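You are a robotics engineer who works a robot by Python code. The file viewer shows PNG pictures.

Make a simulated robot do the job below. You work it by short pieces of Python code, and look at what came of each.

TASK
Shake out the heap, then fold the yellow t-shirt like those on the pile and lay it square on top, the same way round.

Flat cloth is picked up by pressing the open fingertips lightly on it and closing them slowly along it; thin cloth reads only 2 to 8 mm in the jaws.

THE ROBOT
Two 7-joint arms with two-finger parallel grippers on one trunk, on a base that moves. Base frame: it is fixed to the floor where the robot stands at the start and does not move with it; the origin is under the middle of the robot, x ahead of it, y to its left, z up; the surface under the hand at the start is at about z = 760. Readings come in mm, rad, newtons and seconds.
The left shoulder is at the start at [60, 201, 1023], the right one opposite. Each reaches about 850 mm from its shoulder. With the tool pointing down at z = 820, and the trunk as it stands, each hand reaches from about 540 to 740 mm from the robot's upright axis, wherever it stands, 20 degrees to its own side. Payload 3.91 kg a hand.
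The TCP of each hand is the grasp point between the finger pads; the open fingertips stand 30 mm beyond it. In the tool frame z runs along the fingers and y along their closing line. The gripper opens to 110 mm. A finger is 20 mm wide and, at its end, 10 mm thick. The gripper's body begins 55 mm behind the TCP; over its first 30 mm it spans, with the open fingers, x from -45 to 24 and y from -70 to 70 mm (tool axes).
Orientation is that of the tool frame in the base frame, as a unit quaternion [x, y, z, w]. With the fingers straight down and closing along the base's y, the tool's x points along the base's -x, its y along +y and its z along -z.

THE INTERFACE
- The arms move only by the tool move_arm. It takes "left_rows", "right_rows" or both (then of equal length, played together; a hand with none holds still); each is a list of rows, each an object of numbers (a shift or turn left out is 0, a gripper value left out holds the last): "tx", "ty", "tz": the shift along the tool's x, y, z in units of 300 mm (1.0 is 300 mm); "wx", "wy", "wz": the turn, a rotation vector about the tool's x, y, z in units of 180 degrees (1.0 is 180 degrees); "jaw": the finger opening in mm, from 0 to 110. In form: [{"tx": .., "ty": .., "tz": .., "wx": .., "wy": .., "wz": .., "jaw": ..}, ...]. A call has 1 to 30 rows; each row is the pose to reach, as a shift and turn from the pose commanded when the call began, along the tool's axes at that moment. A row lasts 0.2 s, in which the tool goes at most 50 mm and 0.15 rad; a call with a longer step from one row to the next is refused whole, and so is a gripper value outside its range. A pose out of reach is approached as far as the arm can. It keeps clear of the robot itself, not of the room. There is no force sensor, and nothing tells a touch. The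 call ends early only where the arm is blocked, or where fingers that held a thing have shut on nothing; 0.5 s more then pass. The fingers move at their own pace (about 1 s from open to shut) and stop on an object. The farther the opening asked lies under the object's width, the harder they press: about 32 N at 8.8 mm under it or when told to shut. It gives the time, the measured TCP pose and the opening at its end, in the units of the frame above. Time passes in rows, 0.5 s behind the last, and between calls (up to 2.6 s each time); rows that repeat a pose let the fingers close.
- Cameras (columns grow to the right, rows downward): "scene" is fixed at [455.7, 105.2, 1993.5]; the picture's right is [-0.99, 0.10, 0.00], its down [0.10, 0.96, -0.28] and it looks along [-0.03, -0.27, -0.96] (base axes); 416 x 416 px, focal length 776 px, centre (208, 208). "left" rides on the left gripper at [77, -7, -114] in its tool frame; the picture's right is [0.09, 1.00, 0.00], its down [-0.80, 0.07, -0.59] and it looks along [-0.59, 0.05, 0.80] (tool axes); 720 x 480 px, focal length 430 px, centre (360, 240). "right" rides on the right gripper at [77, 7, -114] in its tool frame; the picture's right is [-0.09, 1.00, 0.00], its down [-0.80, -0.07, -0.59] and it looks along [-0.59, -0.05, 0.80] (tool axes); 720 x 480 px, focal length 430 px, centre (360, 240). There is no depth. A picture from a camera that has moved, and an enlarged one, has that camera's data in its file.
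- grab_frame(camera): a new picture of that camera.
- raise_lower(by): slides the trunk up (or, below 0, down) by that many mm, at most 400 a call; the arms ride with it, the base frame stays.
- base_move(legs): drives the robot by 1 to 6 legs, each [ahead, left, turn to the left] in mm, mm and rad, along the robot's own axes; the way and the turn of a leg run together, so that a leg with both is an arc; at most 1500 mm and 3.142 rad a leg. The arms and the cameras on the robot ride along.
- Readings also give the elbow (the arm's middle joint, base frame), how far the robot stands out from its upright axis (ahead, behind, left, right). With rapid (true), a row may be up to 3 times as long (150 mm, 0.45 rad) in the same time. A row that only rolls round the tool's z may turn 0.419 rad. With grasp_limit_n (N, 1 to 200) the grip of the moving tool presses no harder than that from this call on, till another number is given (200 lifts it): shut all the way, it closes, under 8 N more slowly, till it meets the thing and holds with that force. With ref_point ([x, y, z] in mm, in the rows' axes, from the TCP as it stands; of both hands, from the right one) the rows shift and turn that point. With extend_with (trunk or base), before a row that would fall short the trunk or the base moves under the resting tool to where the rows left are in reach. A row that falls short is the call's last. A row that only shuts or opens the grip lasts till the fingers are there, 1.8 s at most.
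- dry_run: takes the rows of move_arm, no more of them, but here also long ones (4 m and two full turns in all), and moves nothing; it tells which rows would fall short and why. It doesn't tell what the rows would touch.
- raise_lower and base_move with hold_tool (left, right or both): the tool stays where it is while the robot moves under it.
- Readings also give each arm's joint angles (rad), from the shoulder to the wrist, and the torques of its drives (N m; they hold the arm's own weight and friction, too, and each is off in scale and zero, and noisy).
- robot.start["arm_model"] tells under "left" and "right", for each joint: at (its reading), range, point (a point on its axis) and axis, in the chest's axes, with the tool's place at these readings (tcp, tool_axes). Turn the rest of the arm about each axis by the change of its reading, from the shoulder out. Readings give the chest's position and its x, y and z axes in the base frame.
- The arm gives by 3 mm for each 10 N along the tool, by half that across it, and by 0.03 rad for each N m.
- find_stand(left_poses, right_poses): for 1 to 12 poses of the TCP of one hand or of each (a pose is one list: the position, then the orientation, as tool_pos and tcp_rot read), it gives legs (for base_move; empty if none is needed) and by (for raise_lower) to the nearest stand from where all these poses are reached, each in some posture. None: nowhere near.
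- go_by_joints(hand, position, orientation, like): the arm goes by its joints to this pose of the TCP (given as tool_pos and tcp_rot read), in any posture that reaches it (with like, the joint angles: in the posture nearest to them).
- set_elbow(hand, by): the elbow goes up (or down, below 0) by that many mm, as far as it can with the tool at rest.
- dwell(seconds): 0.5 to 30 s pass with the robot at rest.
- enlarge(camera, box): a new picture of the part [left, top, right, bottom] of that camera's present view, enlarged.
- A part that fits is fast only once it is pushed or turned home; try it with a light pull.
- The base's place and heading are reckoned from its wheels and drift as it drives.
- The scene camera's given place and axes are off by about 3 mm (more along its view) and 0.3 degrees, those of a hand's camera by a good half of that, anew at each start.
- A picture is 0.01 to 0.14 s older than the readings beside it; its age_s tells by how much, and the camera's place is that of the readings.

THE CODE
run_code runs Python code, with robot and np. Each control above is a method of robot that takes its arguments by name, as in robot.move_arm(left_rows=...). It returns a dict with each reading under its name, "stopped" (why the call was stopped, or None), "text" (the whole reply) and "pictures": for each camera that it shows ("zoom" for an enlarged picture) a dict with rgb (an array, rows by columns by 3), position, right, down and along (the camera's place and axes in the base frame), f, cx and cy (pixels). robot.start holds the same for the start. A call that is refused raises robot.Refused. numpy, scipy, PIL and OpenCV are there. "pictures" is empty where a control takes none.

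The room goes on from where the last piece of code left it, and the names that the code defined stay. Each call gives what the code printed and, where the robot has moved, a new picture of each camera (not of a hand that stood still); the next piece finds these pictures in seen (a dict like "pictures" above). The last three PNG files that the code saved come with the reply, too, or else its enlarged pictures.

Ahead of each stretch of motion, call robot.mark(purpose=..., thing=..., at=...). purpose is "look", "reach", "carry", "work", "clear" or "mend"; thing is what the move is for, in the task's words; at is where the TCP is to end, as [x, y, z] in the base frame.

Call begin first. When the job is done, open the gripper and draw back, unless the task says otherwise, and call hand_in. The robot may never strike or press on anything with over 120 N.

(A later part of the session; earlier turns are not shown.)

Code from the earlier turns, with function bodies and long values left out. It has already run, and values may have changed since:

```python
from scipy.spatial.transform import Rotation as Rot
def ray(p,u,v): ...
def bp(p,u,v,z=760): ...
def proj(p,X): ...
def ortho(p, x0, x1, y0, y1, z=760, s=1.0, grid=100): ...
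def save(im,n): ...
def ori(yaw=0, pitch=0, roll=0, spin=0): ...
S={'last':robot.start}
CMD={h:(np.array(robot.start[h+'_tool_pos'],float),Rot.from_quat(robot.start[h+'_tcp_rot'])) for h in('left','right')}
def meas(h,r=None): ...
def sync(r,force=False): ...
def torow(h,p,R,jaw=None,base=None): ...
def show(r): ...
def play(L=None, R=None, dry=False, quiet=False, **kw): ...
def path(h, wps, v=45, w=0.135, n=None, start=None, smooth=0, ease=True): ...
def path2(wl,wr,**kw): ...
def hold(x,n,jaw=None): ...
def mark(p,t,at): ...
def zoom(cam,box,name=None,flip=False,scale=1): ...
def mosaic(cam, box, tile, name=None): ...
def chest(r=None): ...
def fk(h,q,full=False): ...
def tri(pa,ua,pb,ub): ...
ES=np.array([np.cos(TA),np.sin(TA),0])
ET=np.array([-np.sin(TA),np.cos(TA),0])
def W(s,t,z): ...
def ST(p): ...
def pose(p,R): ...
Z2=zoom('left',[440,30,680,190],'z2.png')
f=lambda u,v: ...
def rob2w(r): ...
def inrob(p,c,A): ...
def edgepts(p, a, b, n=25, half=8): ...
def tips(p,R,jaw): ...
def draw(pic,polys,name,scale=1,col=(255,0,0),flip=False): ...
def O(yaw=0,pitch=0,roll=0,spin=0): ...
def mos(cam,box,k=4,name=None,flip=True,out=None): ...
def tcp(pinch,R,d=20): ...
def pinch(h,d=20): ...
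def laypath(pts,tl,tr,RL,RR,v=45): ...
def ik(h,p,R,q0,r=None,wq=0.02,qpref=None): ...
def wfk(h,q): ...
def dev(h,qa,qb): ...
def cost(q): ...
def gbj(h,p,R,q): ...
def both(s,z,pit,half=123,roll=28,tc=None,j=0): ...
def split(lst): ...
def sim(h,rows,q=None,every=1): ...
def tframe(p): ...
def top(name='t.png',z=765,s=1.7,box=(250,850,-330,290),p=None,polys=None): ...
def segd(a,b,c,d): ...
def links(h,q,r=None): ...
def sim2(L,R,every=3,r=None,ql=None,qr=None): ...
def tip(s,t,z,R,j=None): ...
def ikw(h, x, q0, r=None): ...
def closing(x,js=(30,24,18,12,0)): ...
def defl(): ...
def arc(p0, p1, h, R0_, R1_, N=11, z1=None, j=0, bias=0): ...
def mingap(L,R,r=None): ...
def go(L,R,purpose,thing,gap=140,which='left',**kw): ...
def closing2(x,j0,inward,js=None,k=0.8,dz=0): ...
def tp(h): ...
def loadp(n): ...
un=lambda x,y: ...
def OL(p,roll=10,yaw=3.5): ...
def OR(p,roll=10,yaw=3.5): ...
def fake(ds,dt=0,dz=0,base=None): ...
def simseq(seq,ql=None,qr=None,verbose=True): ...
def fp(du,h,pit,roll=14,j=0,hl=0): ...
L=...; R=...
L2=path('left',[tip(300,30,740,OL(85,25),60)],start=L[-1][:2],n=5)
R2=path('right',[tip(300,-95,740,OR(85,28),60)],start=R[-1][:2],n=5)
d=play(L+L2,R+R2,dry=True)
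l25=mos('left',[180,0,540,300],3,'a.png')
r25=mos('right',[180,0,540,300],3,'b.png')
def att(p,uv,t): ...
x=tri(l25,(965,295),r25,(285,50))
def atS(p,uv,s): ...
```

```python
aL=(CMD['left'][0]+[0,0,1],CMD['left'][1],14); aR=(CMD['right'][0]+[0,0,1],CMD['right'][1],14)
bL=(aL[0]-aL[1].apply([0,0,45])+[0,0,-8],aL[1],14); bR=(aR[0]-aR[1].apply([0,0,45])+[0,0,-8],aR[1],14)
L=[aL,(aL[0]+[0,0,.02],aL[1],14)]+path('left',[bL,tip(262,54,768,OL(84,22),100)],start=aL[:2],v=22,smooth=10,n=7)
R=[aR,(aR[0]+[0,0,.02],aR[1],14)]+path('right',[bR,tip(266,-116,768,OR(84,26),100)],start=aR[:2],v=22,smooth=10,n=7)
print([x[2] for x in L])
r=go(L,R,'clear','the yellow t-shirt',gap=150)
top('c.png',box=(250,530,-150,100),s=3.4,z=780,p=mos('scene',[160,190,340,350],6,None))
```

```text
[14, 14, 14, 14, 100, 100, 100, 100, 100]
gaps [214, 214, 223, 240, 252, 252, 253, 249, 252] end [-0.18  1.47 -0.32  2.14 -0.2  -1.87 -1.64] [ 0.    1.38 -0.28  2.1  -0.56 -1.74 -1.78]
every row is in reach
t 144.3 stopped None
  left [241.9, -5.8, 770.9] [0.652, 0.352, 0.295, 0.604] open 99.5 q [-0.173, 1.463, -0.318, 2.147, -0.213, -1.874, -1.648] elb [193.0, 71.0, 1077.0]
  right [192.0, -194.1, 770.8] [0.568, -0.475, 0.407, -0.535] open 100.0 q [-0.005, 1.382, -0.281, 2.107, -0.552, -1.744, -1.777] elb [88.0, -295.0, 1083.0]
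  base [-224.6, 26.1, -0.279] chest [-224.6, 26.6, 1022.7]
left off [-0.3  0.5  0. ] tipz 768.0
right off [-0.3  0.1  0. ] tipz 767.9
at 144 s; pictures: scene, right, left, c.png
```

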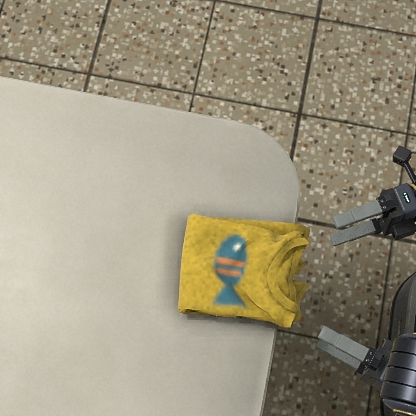

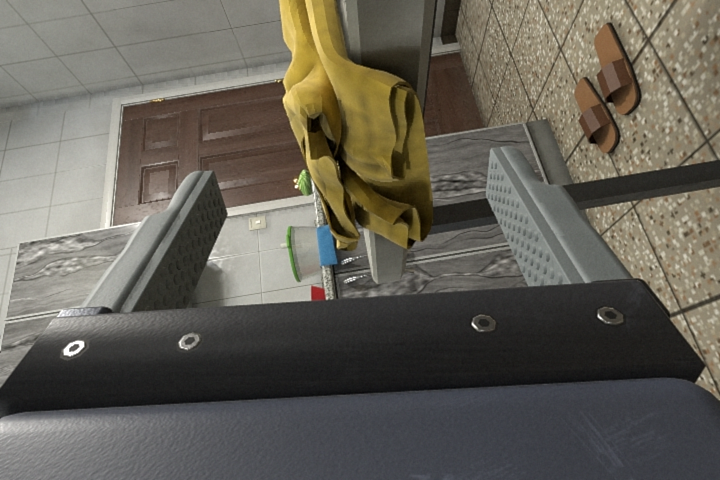

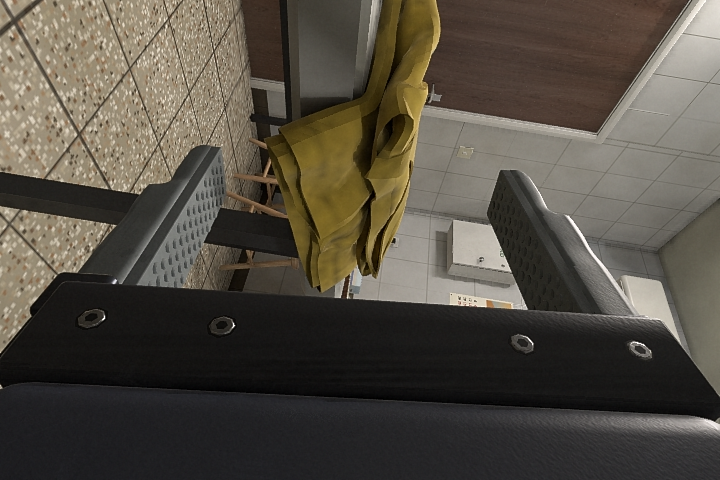

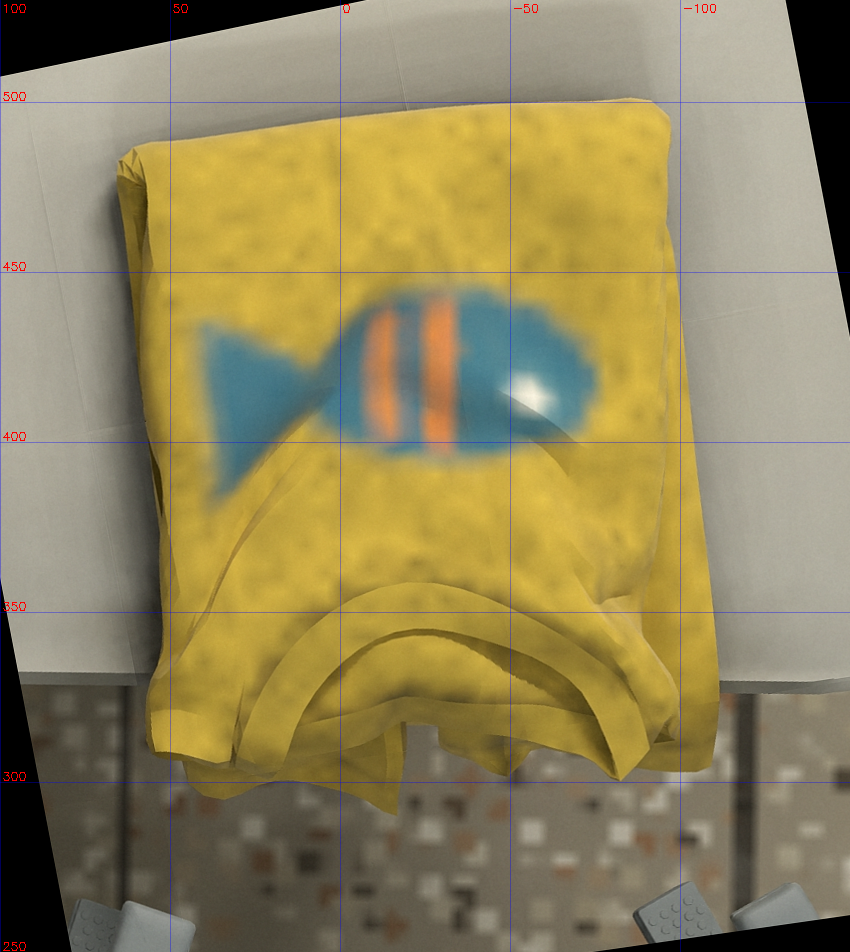

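```python
P26=dict(seen)
l26=mos('left',[200,0,500,300],3,'a.png')
r26=mos('right',[230,0,530,300],3,'b.png')
gl=tip(319,34,764,OL(84,22),104); gr=tip(319,-90,766,OR(84,26),104)
def pads(p,R,jaw):
    return [np.array([np.asarray(p)+R.apply([x,sg*jaw/2,z]) for x,z in((-10,30),(10,30),(10,-10),(-10,-10))]) for sg in(-1,1)]
draw(l26,pads(*gl),'a.png'); draw(r26,pads(*gr),'b.png')
```

```text
at 144 s; pictures: a.png, b.png
```

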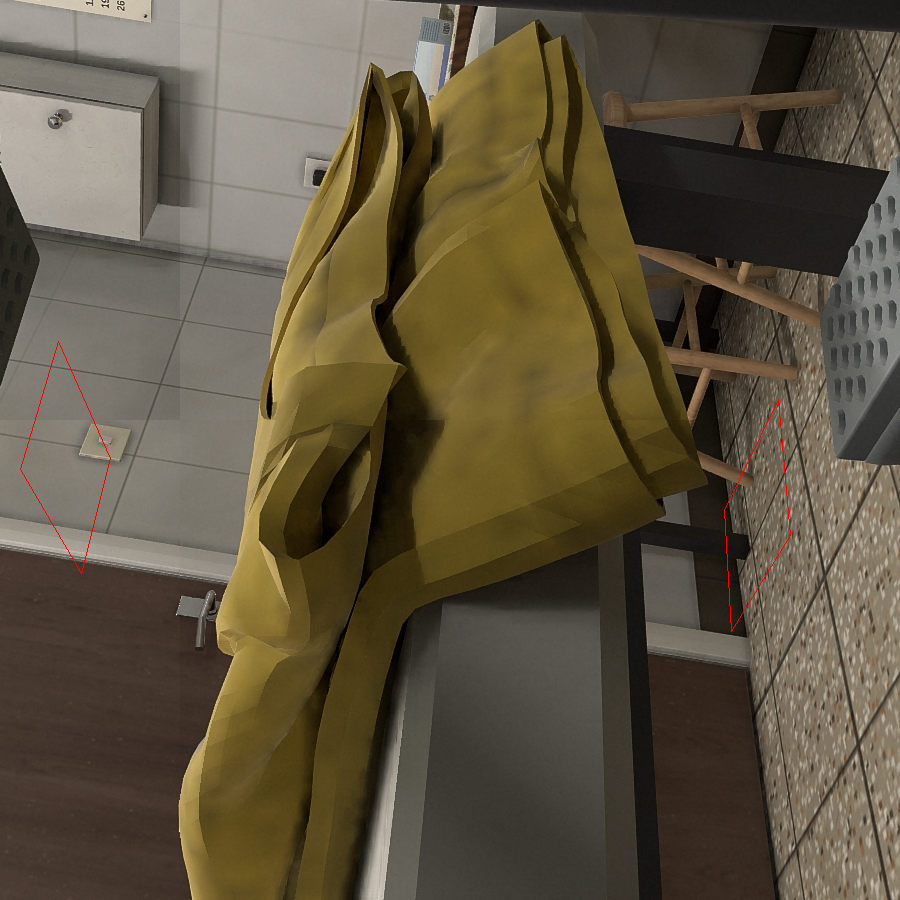

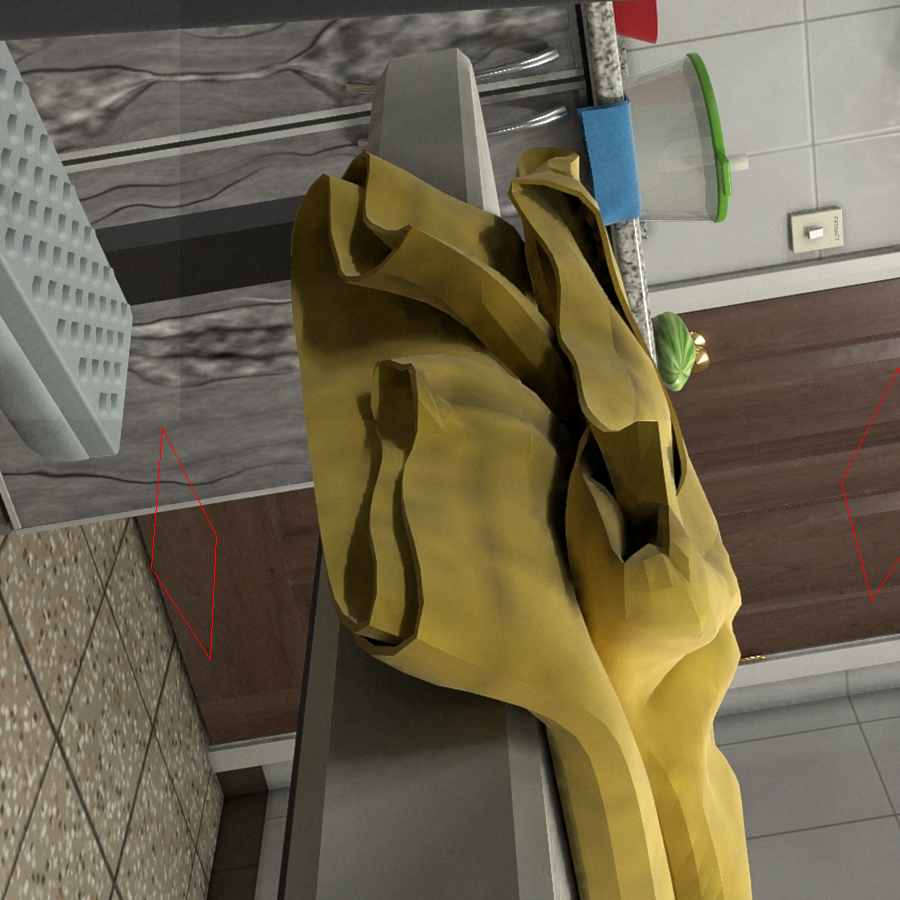

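```python
RLs=OL(84,22); RRs=OR(84,26)
L=path('left',[tip(285,46,757,RLs,106),tip(323,34,757,RLs,106)],v=24,smooth=8,n=5)
R=path('right',[tip(285,-106,762,RRs,104),tip(323,-89,762,RRs,104)],v=24,smooth=8,n=5)
for s_,z_,j_ in((322,770,92),(319,781,76),(316,790,60),(314,797,46),(314,797.02,46)):
    L.append(tip(s_,34,z_,RLs,j_)); R.append(tip(s_+2,-89,z_,RRs,j_))
r=go(L,R,'reach','the folded yellow t-shirt',gap=150)
```

```text
gaps [242, 233, 220, 209, 203, 203, 201, 204, 205, 206] end [-0.24  1.33 -0.29  2.07 -0.16 -1.65 -1.63] [-0.08  1.27 -0.22  2.03 -0.47 -1.54 -1.72]
every row is in reach
t 146.7 stopped None
  left [285.7, -40.1, 800.0] [0.652, 0.355, 0.295, 0.601] open 46.2 q [-0.243, 1.325, -0.288, 2.077, -0.161, -1.649, -1.625] elb [180.0, 71.0, 1127.0]
  right [248.0, -182.8, 799.9] [0.569, -0.476, 0.405, -0.535] open 46.0 q [-0.086, 1.269, -0.222, 2.035, -0.469, -1.543, -1.714] elb [81.0, -281.0, 1127.0]
  base [-224.6, 26.1, -0.279] chest [-224.5, 26.6, 1022.7]
left off [-0.5  0.2  0.1] tipz 796.9
right off [0.1 0.  0.1] tipz 796.9
at 147 s; pictures: scene, right, left
```

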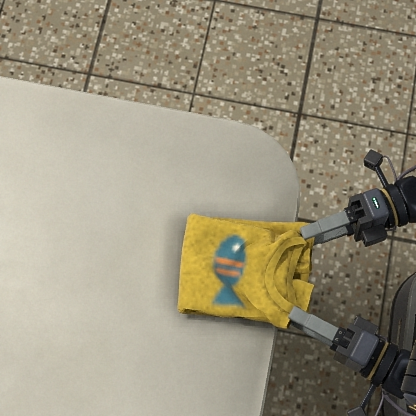

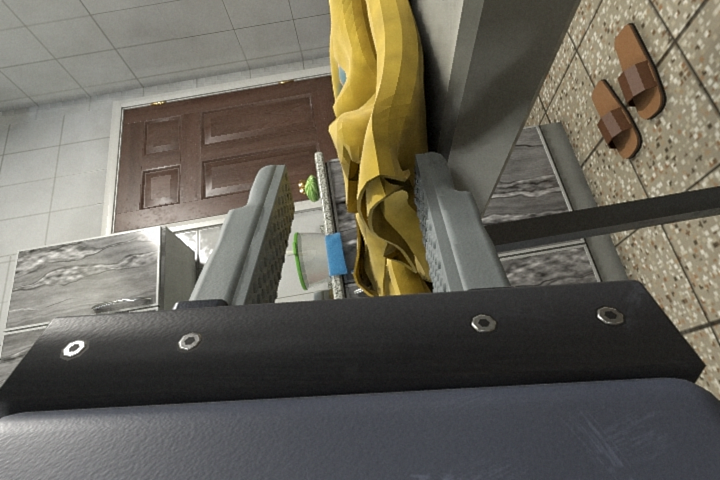

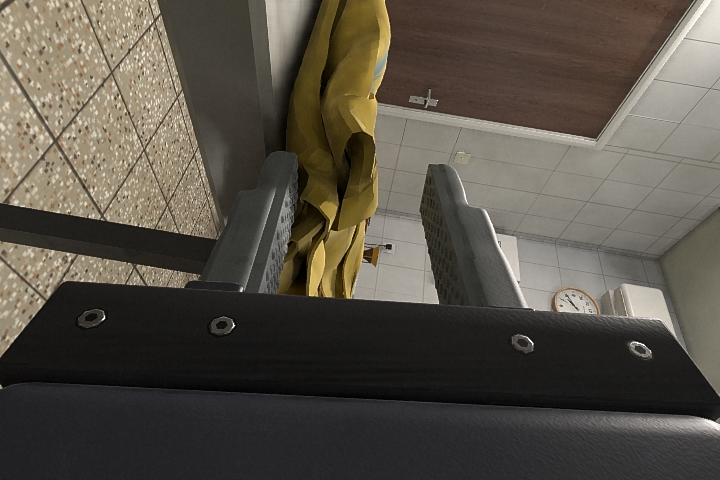

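```python
l27=mos('left',[240,60,420,300],4,'a.png')
r27=mos('right',[300,60,480,300],4,'b.png')
top('c.png',box=(250,530,-150,100),s=3.4,z=785,p=mos('scene',[160,190,340,350],6,None))
```

```text
at 147 s; pictures: a.png, b.png, c.png
```

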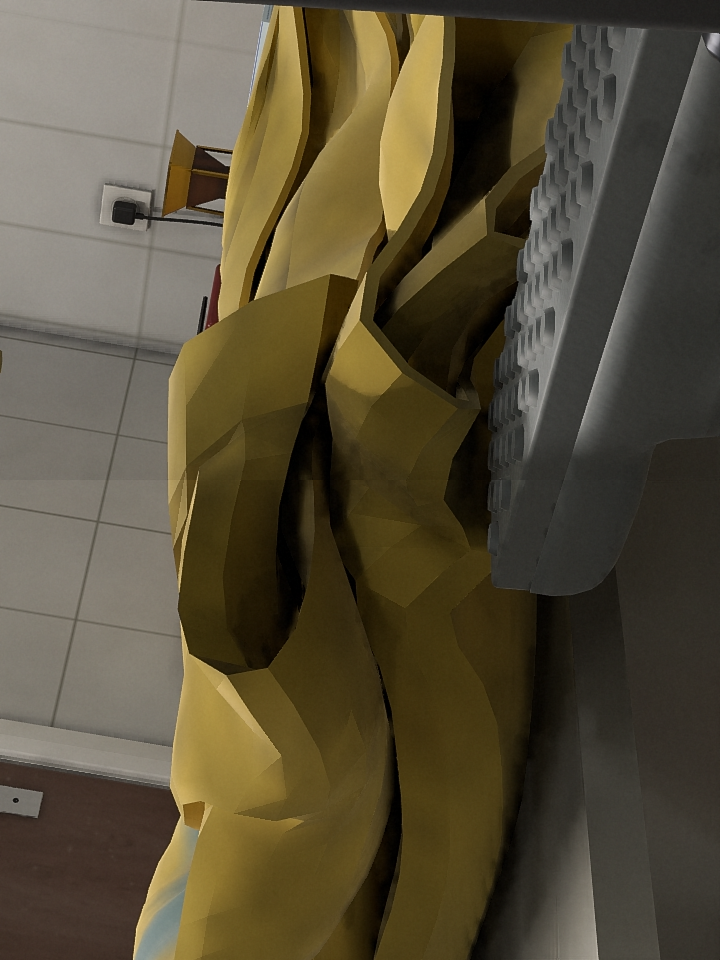

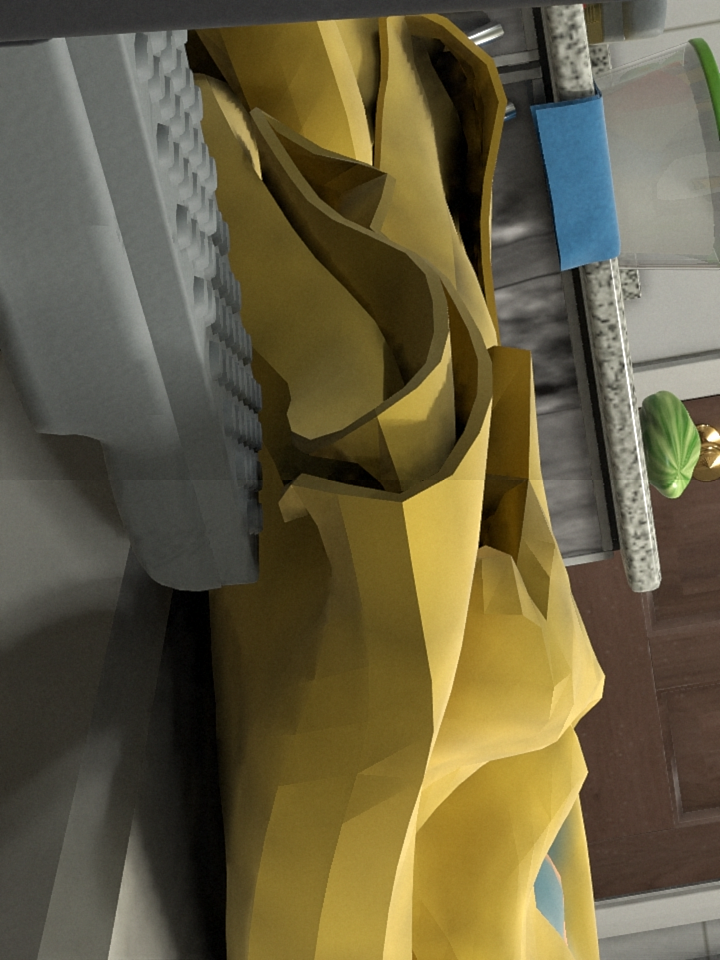

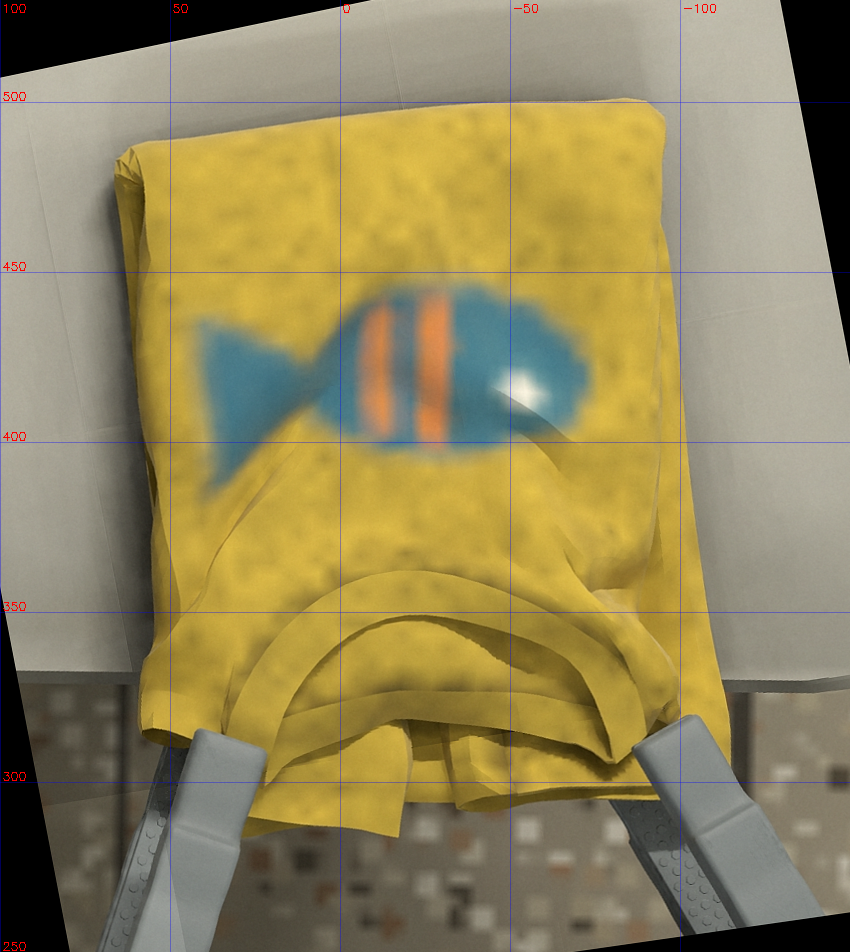

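```python
L=[];R=[]
for s_,z_,j_,dt in((317,803,46,0),(330,803,46,1),(342,801,46,2),(343,796,34,2),(343,790,22,2),(343,785,10,2),(343,783,0,2),(343,783.02,0,2)):
    L.append(tip(s_,34-dt*.5,z_,RLs,j_)); R.append(tip(s_+3,-89+dt,z_,RRs,j_))
r=go(L,R,'reach','the folded yellow t-shirt',gap=150)
s28=top('c.png',box=(250,530,-150,100),s=3.4,z=785,p=mos('scene',[160,190,340,350],6,None))
```

```text
gaps [202, 201, 201, 196, 201, 198, 195, 198] end [-0.23  1.36 -0.29  1.95 -0.17 -1.57 -1.61] [-0.08  1.31 -0.23  1.91 -0.47 -1.47 -1.67]
every row is in reach
t 148.8 stopped None
  left [313.7, -49.6, 786.0] [0.651, 0.353, 0.297, 0.603] open 5.0 q [-0.23, 1.356, -0.298, 1.96, -0.169, -1.574, -1.604] elb [183.0, 70.0, 1117.0]
  right [276.9, -189.4, 786.3] [0.567, -0.474, 0.406, -0.538] open 6.0 q [-0.077, 1.306, -0.225, 1.915, -0.476, -1.475, -1.672] elb [85.0, -280.0, 1115.0]
  base [-224.6, 26.1, -0.279] chest [-224.4, 26.6, 1022.7]
left off [0.  0.1 0.1] tipz 783.1
right off [-0.4  0.   0.5] tipz 783.5
at 149 s; pictures: scene, right, left, c.png
```

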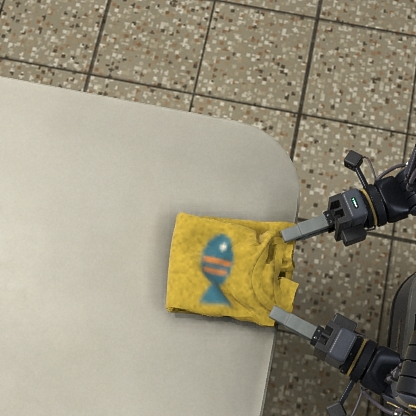

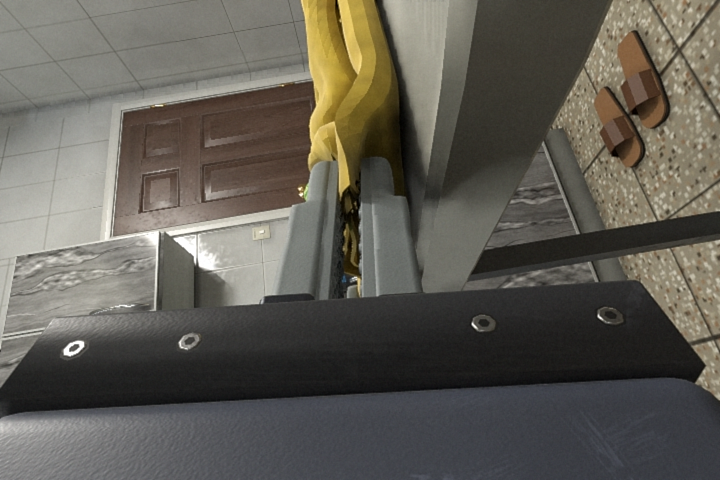

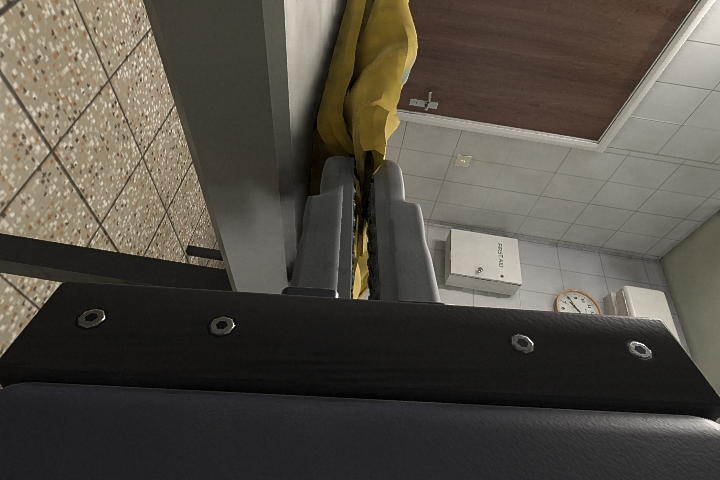

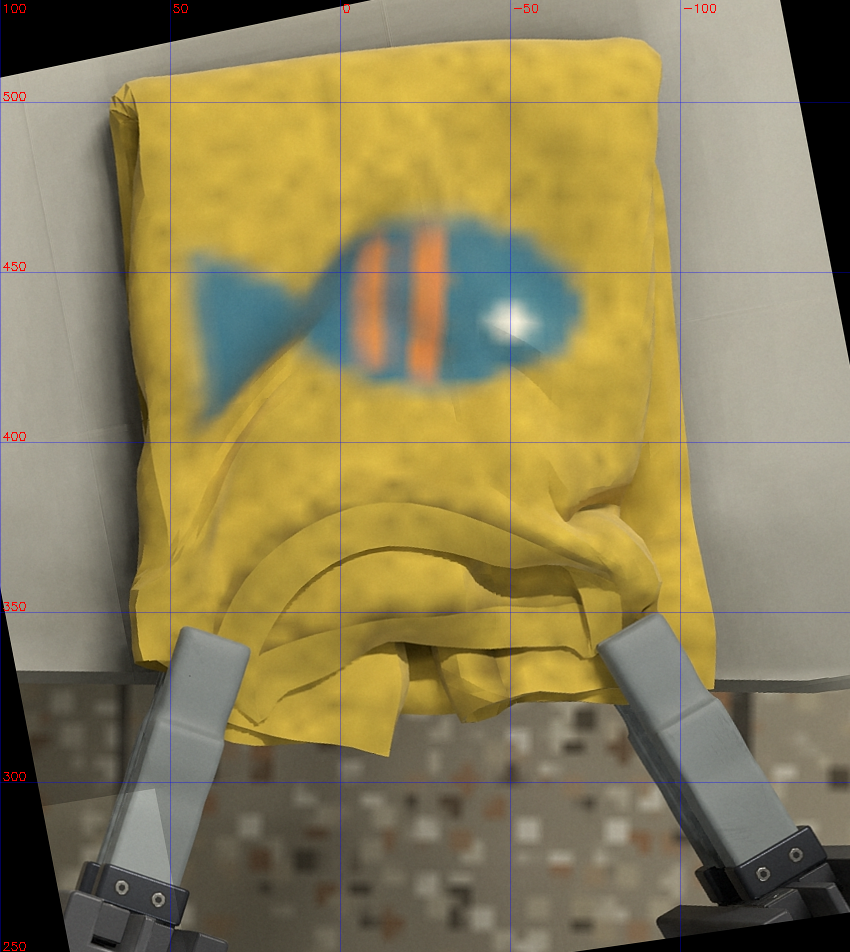

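```python
l28=mos('left',[290,90,410,250],6,'a.png')
r28=mos('right',[290,90,410,250],6,'b.png')
top('c.png',box=(290,400,-130,80),s=5,z=787,p=s28)
```

```text
at 149 s; pictures: a.png, b.png, c.png
```

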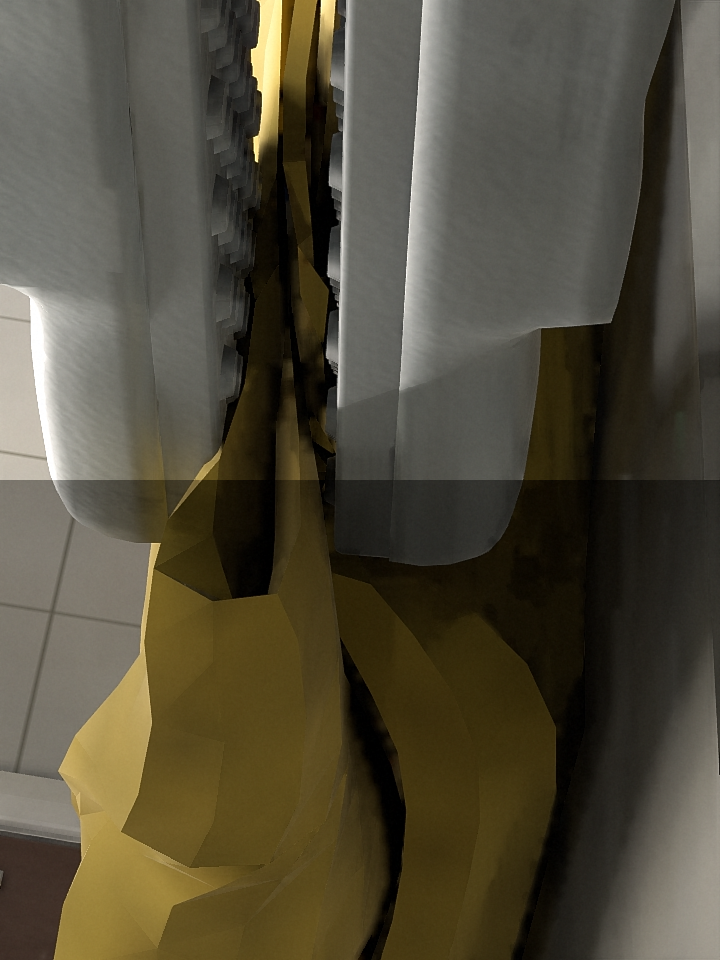

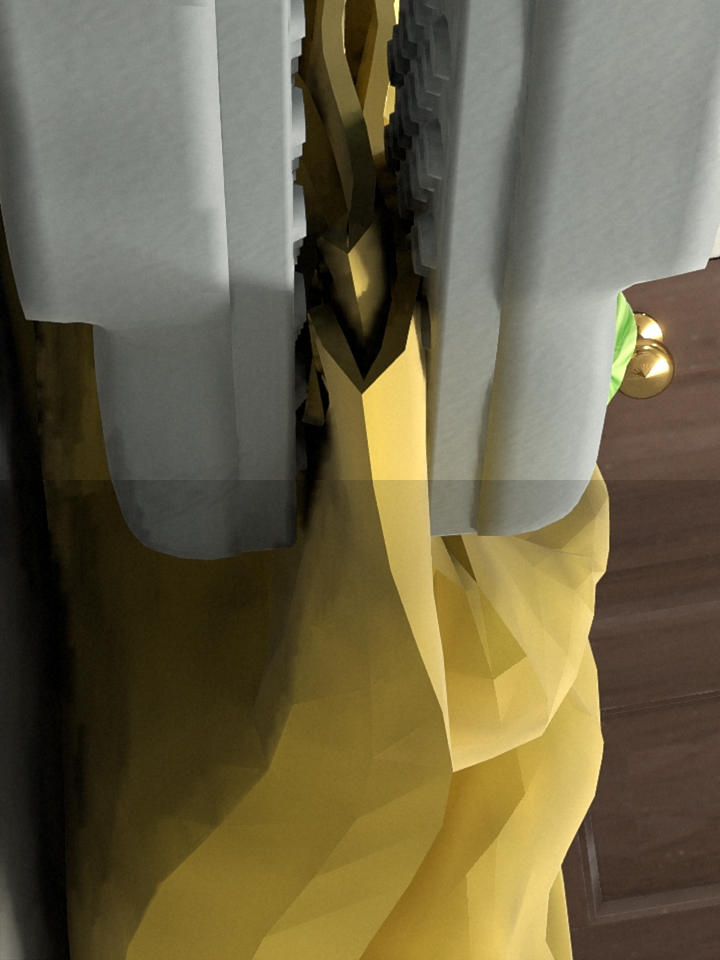

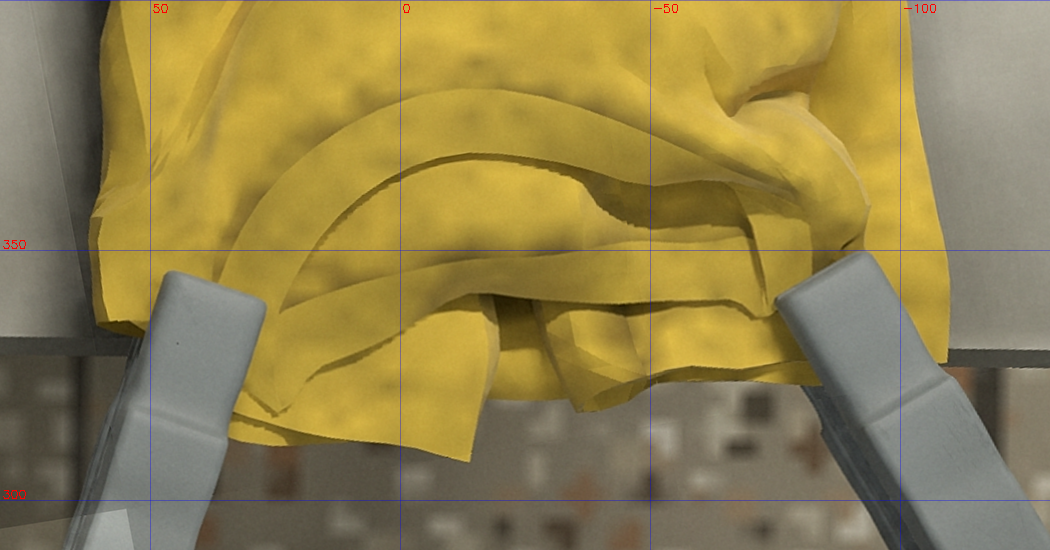

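```python
L=path('left',[tip(294,30,777,RLs,0)],n=3); R=path('right',[tip(297,-90,777,RRs,0)],n=3)
R+=[tip(297,-90,775,RRs,40),tip(297,-90,764,RRs,76),tip(297,-90,755,RRs,106),tip(297,-90,755.02,RRs,106),tip(311,-88,755,RRs,106),tip(323,-86,755,RRs,106)]
r=go(L,R,'mend','the folded yellow t-shirt, right corner grip',gap=150,which='right')
r29=mos('right',[250,30,520,300],3,'b.png')
s29=top('c.png',box=(230,500,-150,100),s=3.4,z=780,p=mos('scene',[160,190,360,350],6,None))
```

```text
gaps [204, 201, 202, 201, 201, 203, 202, 201, 199] end [-0.23  1.41 -0.27  2.07 -0.15 -1.73 -1.65] [-0.05  1.4  -0.22  1.91 -0.48 -1.56 -1.71]
every row is in reach
t 151.0 stopped None
  left [266.0, -38.3, 780.5] [0.651, 0.353, 0.297, 0.603] open 5.0 q [-0.222, 1.408, -0.267, 2.077, -0.154, -1.738, -1.656] elb [186.0, 65.0, 1100.0]
  right [255.7, -181.6, 757.7] [0.567, -0.474, 0.407, -0.537] open 106.2 q [-0.054, 1.403, -0.225, 1.911, -0.475, -1.566, -1.71] elb [93.0, -278.0, 1083.0]
  base [-224.6, 26.1, -0.279] chest [-224.5, 26.6, 1023.7]
left off [0.1 0.3 0.6] tipz 777.6
right off [ 0.1  0.3 -0.1] tipz 754.9
at 152 s; pictures: scene, right, left, b.png, c.png
```

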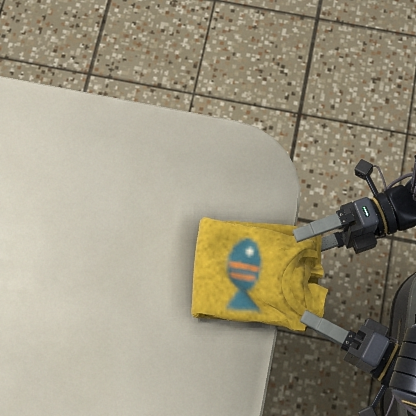

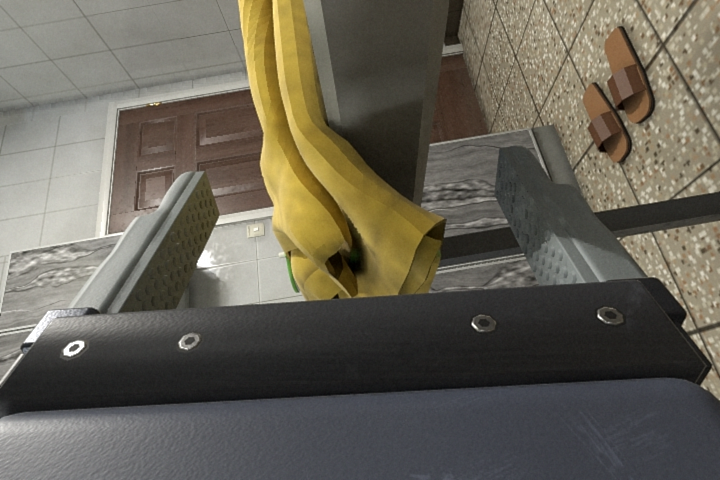

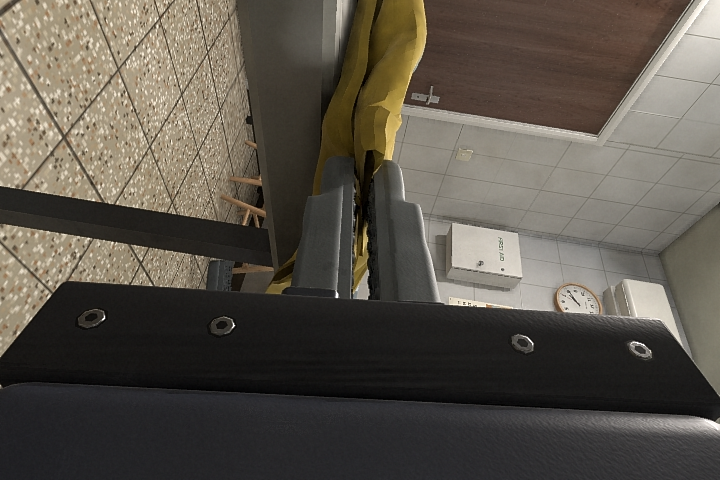

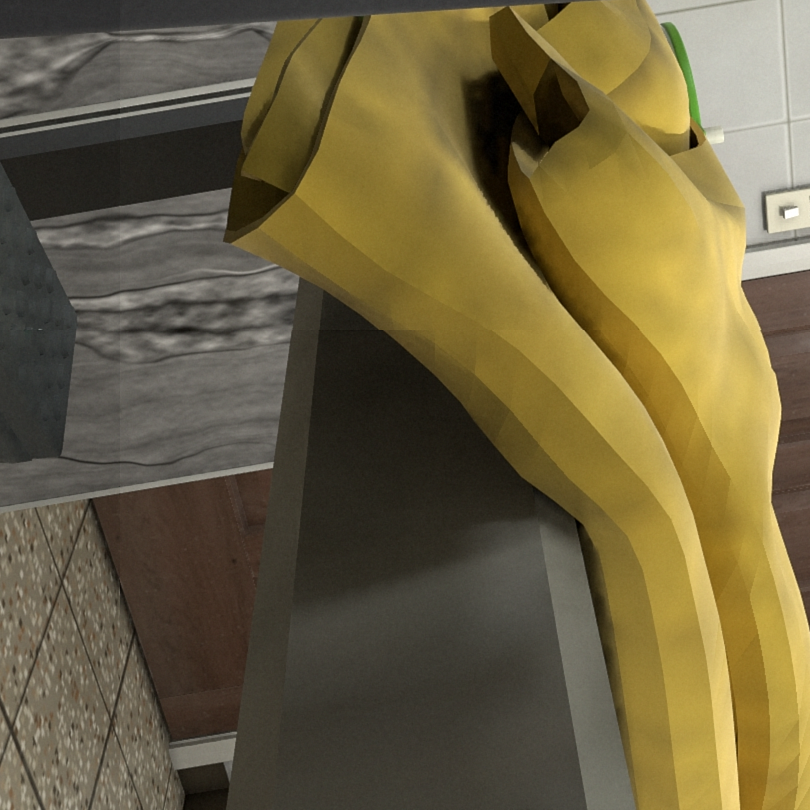

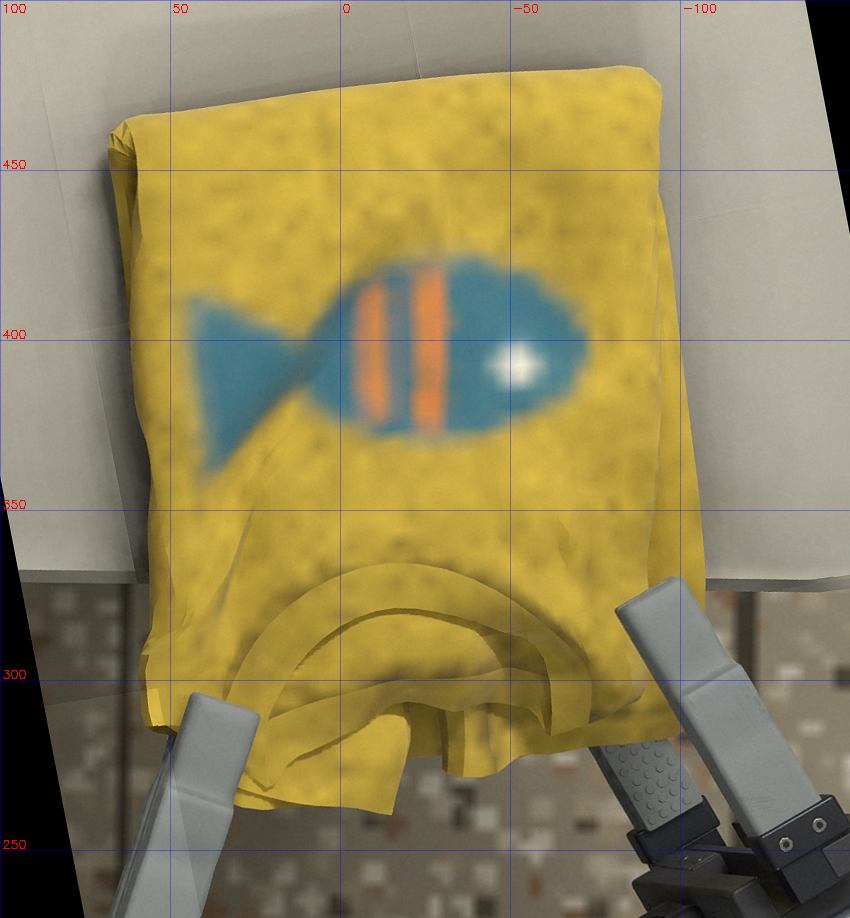

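```python
R=[tip(323,-78,755,RRs,106)]+[tip(s_,-77,z_,RRs,j_) for s_,z_,j_ in((322,762,90),(320,768,72),(318,772,54),(317,775,36),(317,776,18),(317,777,0),(317,777.02,0))]
r=go(None,R,'mend','the folded yellow t-shirt, right corner grip',gap=150,which='right')
r30=mos('right',[290,90,410,250],6,'b.png')
s30=top('c.png',box=(230,500,-150,100),s=3.4,z=782,p=mos('scene',[160,190,360,350],6,None))
```

```text
gaps [190, 193, 191, 191, 192, 192, 192, 192] end [-0.22  1.41 -0.26  2.07 -0.15 -1.73 -1.66] [-0.08  1.35 -0.21  1.97 -0.45 -1.56 -1.73]
every row is in reach
t 156.2 stopped None
  left [265.9, -38.3, 780.5] [0.651, 0.353, 0.297, 0.603] open 5.0 q [-0.222, 1.408, -0.267, 2.077, -0.154, -1.738, -1.656] elb [186.0, 65.0, 1100.0]
  right [252.9, -171.5, 779.8] [0.569, -0.473, 0.408, -0.535] open 7.5 q [-0.093, 1.346, -0.208, 1.977, -0.442, -1.559, -1.731] elb [90.0, -272.0, 1105.0]
  base [-224.6, 26.1, -0.279] chest [-224.5, 26.6, 1023.7]
left off [0.  0.2 0.6] tipz 777.6
right off [0.5 0.2 0. ] tipz 777.0
at 156 s; pictures: scene, right, b.png, c.png
```

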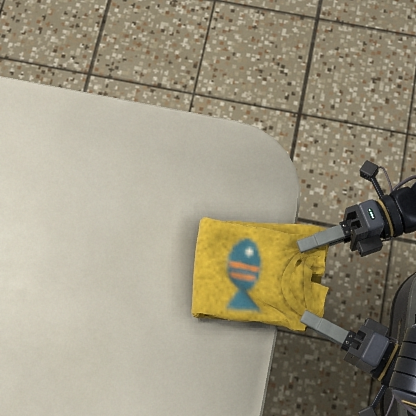

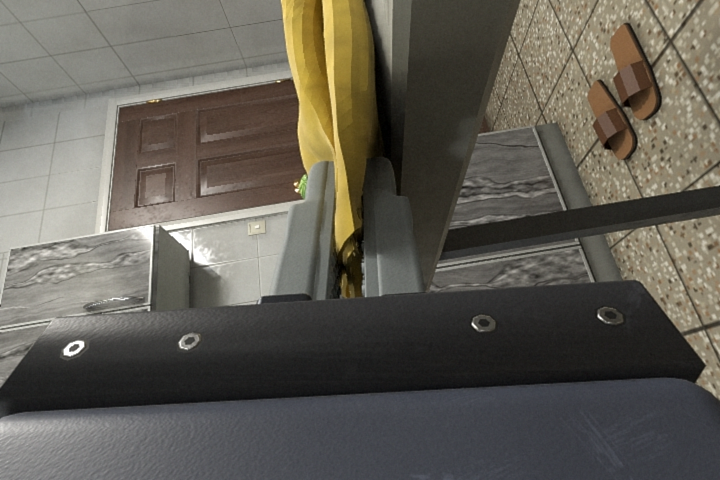

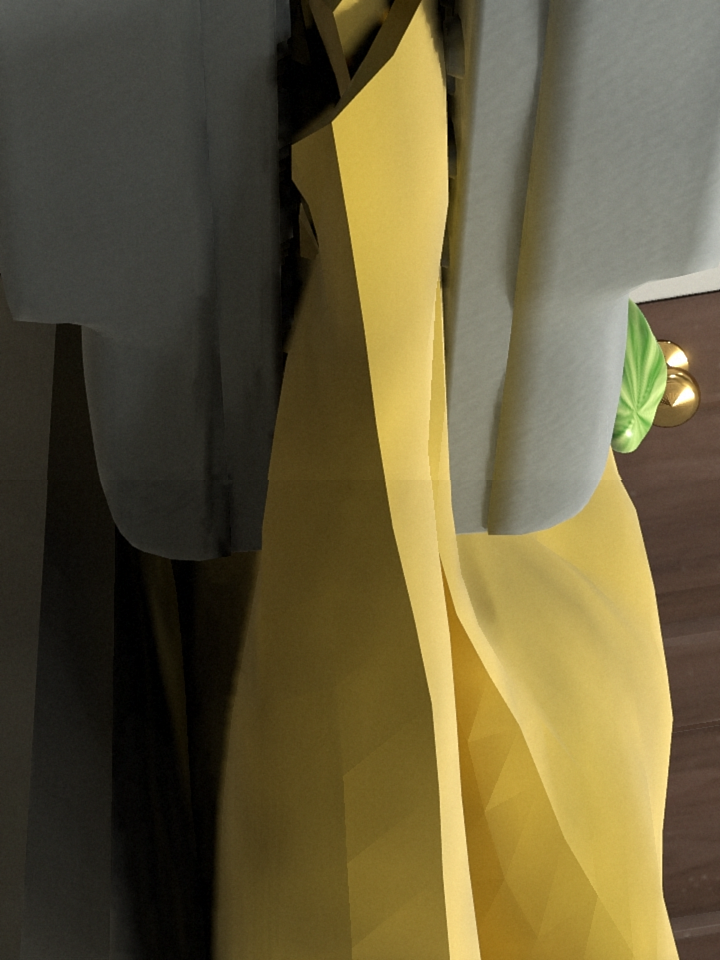

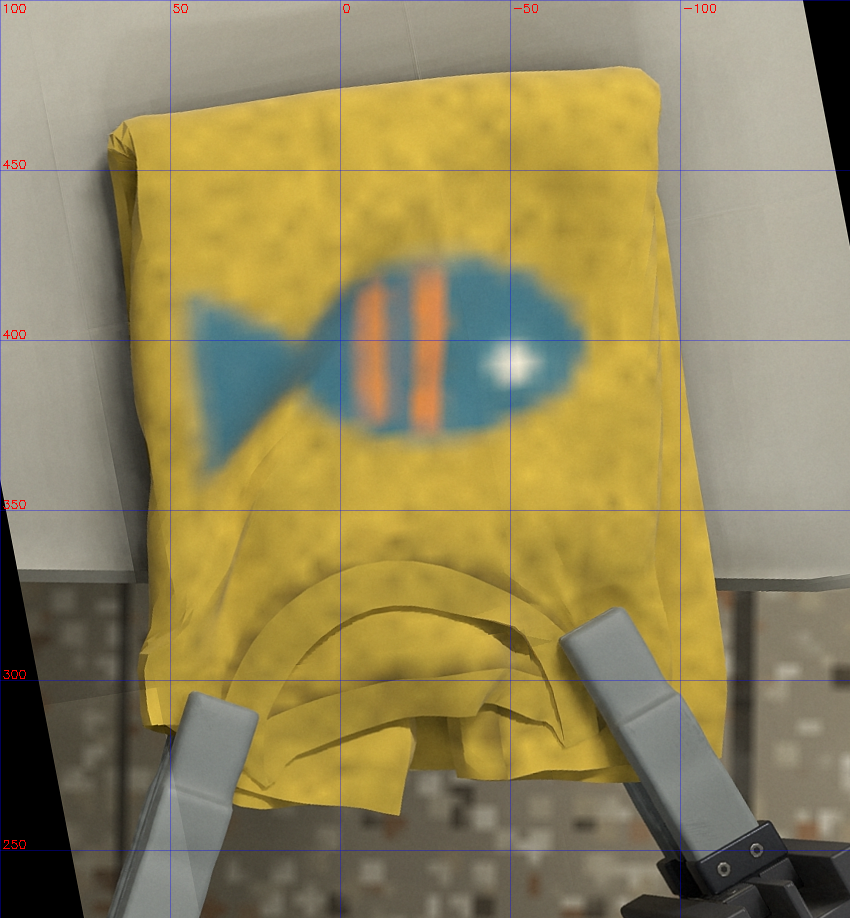

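```python
G0={h:(CMD[h][0].copy(),CMD[h][1]) for h in('left','right')}
TL=CMD['left'][0]+CMD['left'][1].apply([0,0,30]); TR=CMD['right'][0]+CMD['right'][1].apply([0,0,30]); M0=(TL+TR)/2
print(ST(M0)); A0=4.5
def rigid(s,t,z,ang,dp=0,j=0):
    # midpoint of the fingertips at (s,t,z); packet heading ang (table frame); dp>0 raises the fingers
    ax=W(np.sin(np.radians(A0)),-np.cos(np.radians(A0)),0)
    Q=Rot.from_euler('z',ang-A0,degrees=True)*Rot.from_rotvec(ax*np.radians(dp))
    return tuple((W(s,t,z)+Q.apply(G0[h][0]-M0),Q*G0[h][1],j) for h in('left','right'))
C0=W(371,-24.5,777); print('centre from tips',ST(Rot.from_euler('z',-8.4,degrees=True).apply(C0-M0)))
wl,wr=split([rigid(318,-23,850,3),rigid(375,-25,950,-1),rigid(420,-28,1010,-3.9)])
L,R=path2(wl,wr,v=28,smooth=30)
r=go(L,R,'carry','the folded yellow t-shirt',gap=150)
```

```text
[305.5 -23.5 777. ]
centre from tips [ 64.7 -10.6  -0. ]
gaps [189, 188, 189, 191, 183, 188, 188, 191, 191, 189, 187] end [-0.36  0.71 -0.34  1.91 -0.48 -0.89 -1.4 ] [-0.31  0.72 -0.16  1.91 -0.19 -0.87 -1.66]
every row is in reach
t 159.2 stopped None
  left [384.9, -73.2, 1013.1] [0.677, 0.305, 0.251, 0.621] open 5.0 q [-0.37, 0.7, -0.354, 1.918, -0.482, -0.89, -1.386] elb [86.0, 161.0, 1293.0]
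  right [352.2, -202.8, 1013.0] [0.532, -0.513, 0.447, -0.504] open 7.5 q [-0.307, 0.714, -0.154, 1.918, -0.178, -0.869, -1.674] elb [-30.0, -265.0, 1286.0]
  base [-224.6, 26.1, -0.279] chest [-224.5, 26.8, 1022.9]
left off [-0.1  0.3  0.2] tipz 1010.0
right off [-0.1  0.4  0.2] tipz 1010.2
at 159 s; pictures: scene, right, left
```

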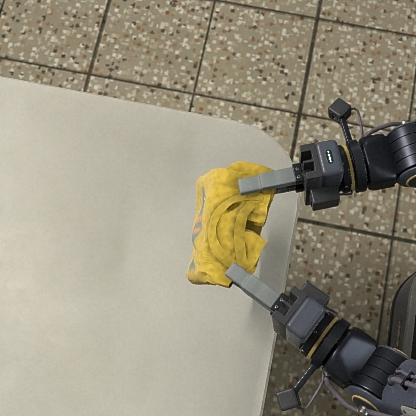

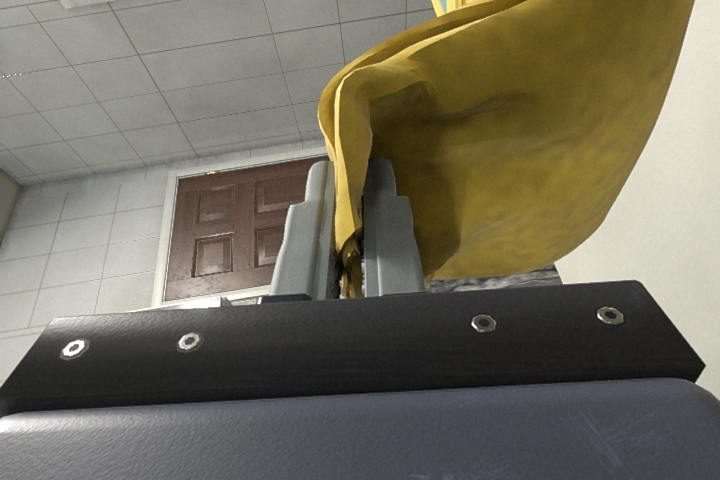

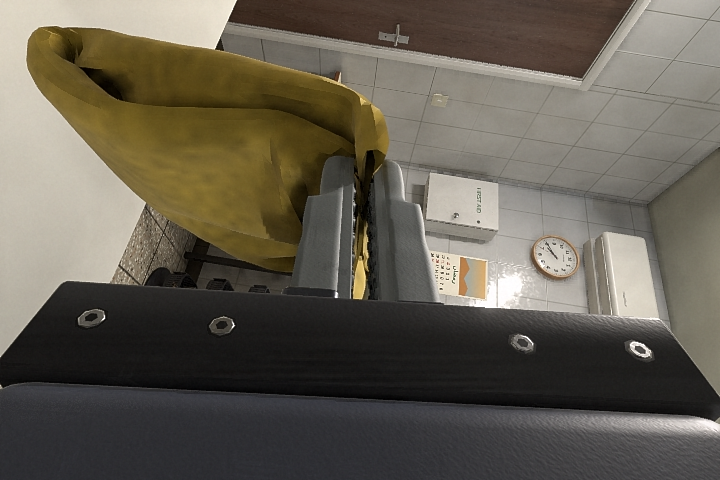

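```python
P31=dict(seen)
s31=mos('scene',[175,150,279,300],6,'c.png')
pl=P31['left']; pr=P31['right']
print('tips',tp('left'),tp('right'))
for uv in((28,50),(45,27),(80,28),(60,100),(200,48),(300,68),(375,105)): print(uv,[att(pl,uv,t).tolist() for t in(45,55)])
for uv in((605,220),(560,258),(470,277)): print('R',uv,[att(pr,uv,t).tolist() for t in(45,55)])
for uv in((690,10),(640,160)): print('R',uv,[att(pr,uv,t).tolist() for t in(-110,-30)])
c_,A_=chest(); print('chest',ST(c_))
r2=fake(105-ST(c_)[0],146-ST(c_)[1])
ql=S['last']['left_joint angles'];qr=S['last']['right_joint angles']
seq=[(CMD['left'][0]+W(105-ST(c_)[0],146-ST(c_)[1],0),CMD['left'][1],0),(CMD['right'][0]+W(105-ST(c_)[0],146-ST(c_)[1],0),CMD['right'][1],0),r2]
simseq([tuple(seq)]+[rigid(*x)+(r2,) for x in((1015,140,1000,-3.9,4),(1015,140,965,-3.9,4),(950,144,900,-3.9,-4),(888,148,836,-3.9,-10))])
```

```text
tips [ 416.4   26.6 1010. ] [ 423.6  -82.6 1010. ]
(28, 50) [[435.0, 45.0, 885.0], [425.2, 55.0, 896.2]]
(45, 27) [[447.7, 45.0, 885.0], [436.8, 55.0, 896.3]]
(80, 28) [[450.0, 45.0, 897.3], [439.0, 55.0, 907.4]]
(60, 100) [[415.0, 45.0, 906.1], [407.0, 55.0, 915.5]]
(200, 48) [[449.7, 45.0, 943.2], [438.6, 55.0, 949.4]]
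(300, 68) [[447.7, 45.0, 981.6], [436.8, 55.0, 984.5]]
(375, 105) [[435.4, 45.0, 1011.6], [425.6, 55.0, 1011.8]]
R (605, 220) [[461.2, 45.0, 849.2], [467.1, 55.0, 842.7]]
R (560, 258) [[438.6, 45.0, 888.7], [443.5, 55.0, 883.7]]
R (470, 277) [[435.4, 45.0, 948.3], [440.2, 55.0, 945.7]]
R (690, 10) [[451.0, -110.0, 884.5], [564.6, -30.0, 776.5]]
R (640, 160) [[388.2, -110.0, 933.3], [449.3, -30.0, 866.2]]
chest [-222.7  -38.8 1022.9]
[ 717.5  225.  1012.9] [-0.37  0.71 -0.35  1.91 -0.48 -0.89 -1.39] 0.0 0.0 | [-0.3   0.72 -0.15  1.91 -0.19 -0.86 -1.66] 0.0 0.0 187 [ 367.  364. 1291.] [ 378.  -78. 1285.]
[ 984.7  208.2 1000.5] [-0.13  1.48 -0.4   0.32 -1.18 -0.43 -0.38] 0.1 0.0 | [-0.08  1.43 -0.1   0.41 -1.13 -0.3  -0.72] 0.1 0.0 191 [ 496.  321. 1066.] [ 498.  -42. 1078.]
[984.7 208.2 965.5] [-0.1   1.55 -0.37  0.28 -1.13 -0.44 -0.46] 0.0 0.0 | [-0.06  1.49 -0.08  0.38 -1.06 -0.33 -0.81] 0.0 0.0 189 [ 499.  323. 1041.] [ 502.  -41. 1055.]
[920.1 212.1 905.3] [-0.16  1.33 -0.32  0.9  -0.79 -0.57 -0.91] 0.0 0.0 | [-0.1   1.3  -0.14  0.92 -0.59 -0.48 -1.23] 0.0 0.0 190 [ 486.  329. 1117.] [ 490.  -52. 1117.]
[858.9 216.1 844.9] [-0.19  1.28 -0.34  1.19 -0.65 -0.68 -1.06] 0.0 0.0 | [-0.12  1.27 -0.18  1.21 -0.44 -0.62 -1.34] 0.0 0.0 188 [ 481.  328. 1134.] [ 486.  -49. 1130.]
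at 162 s; pictures: c.png
```

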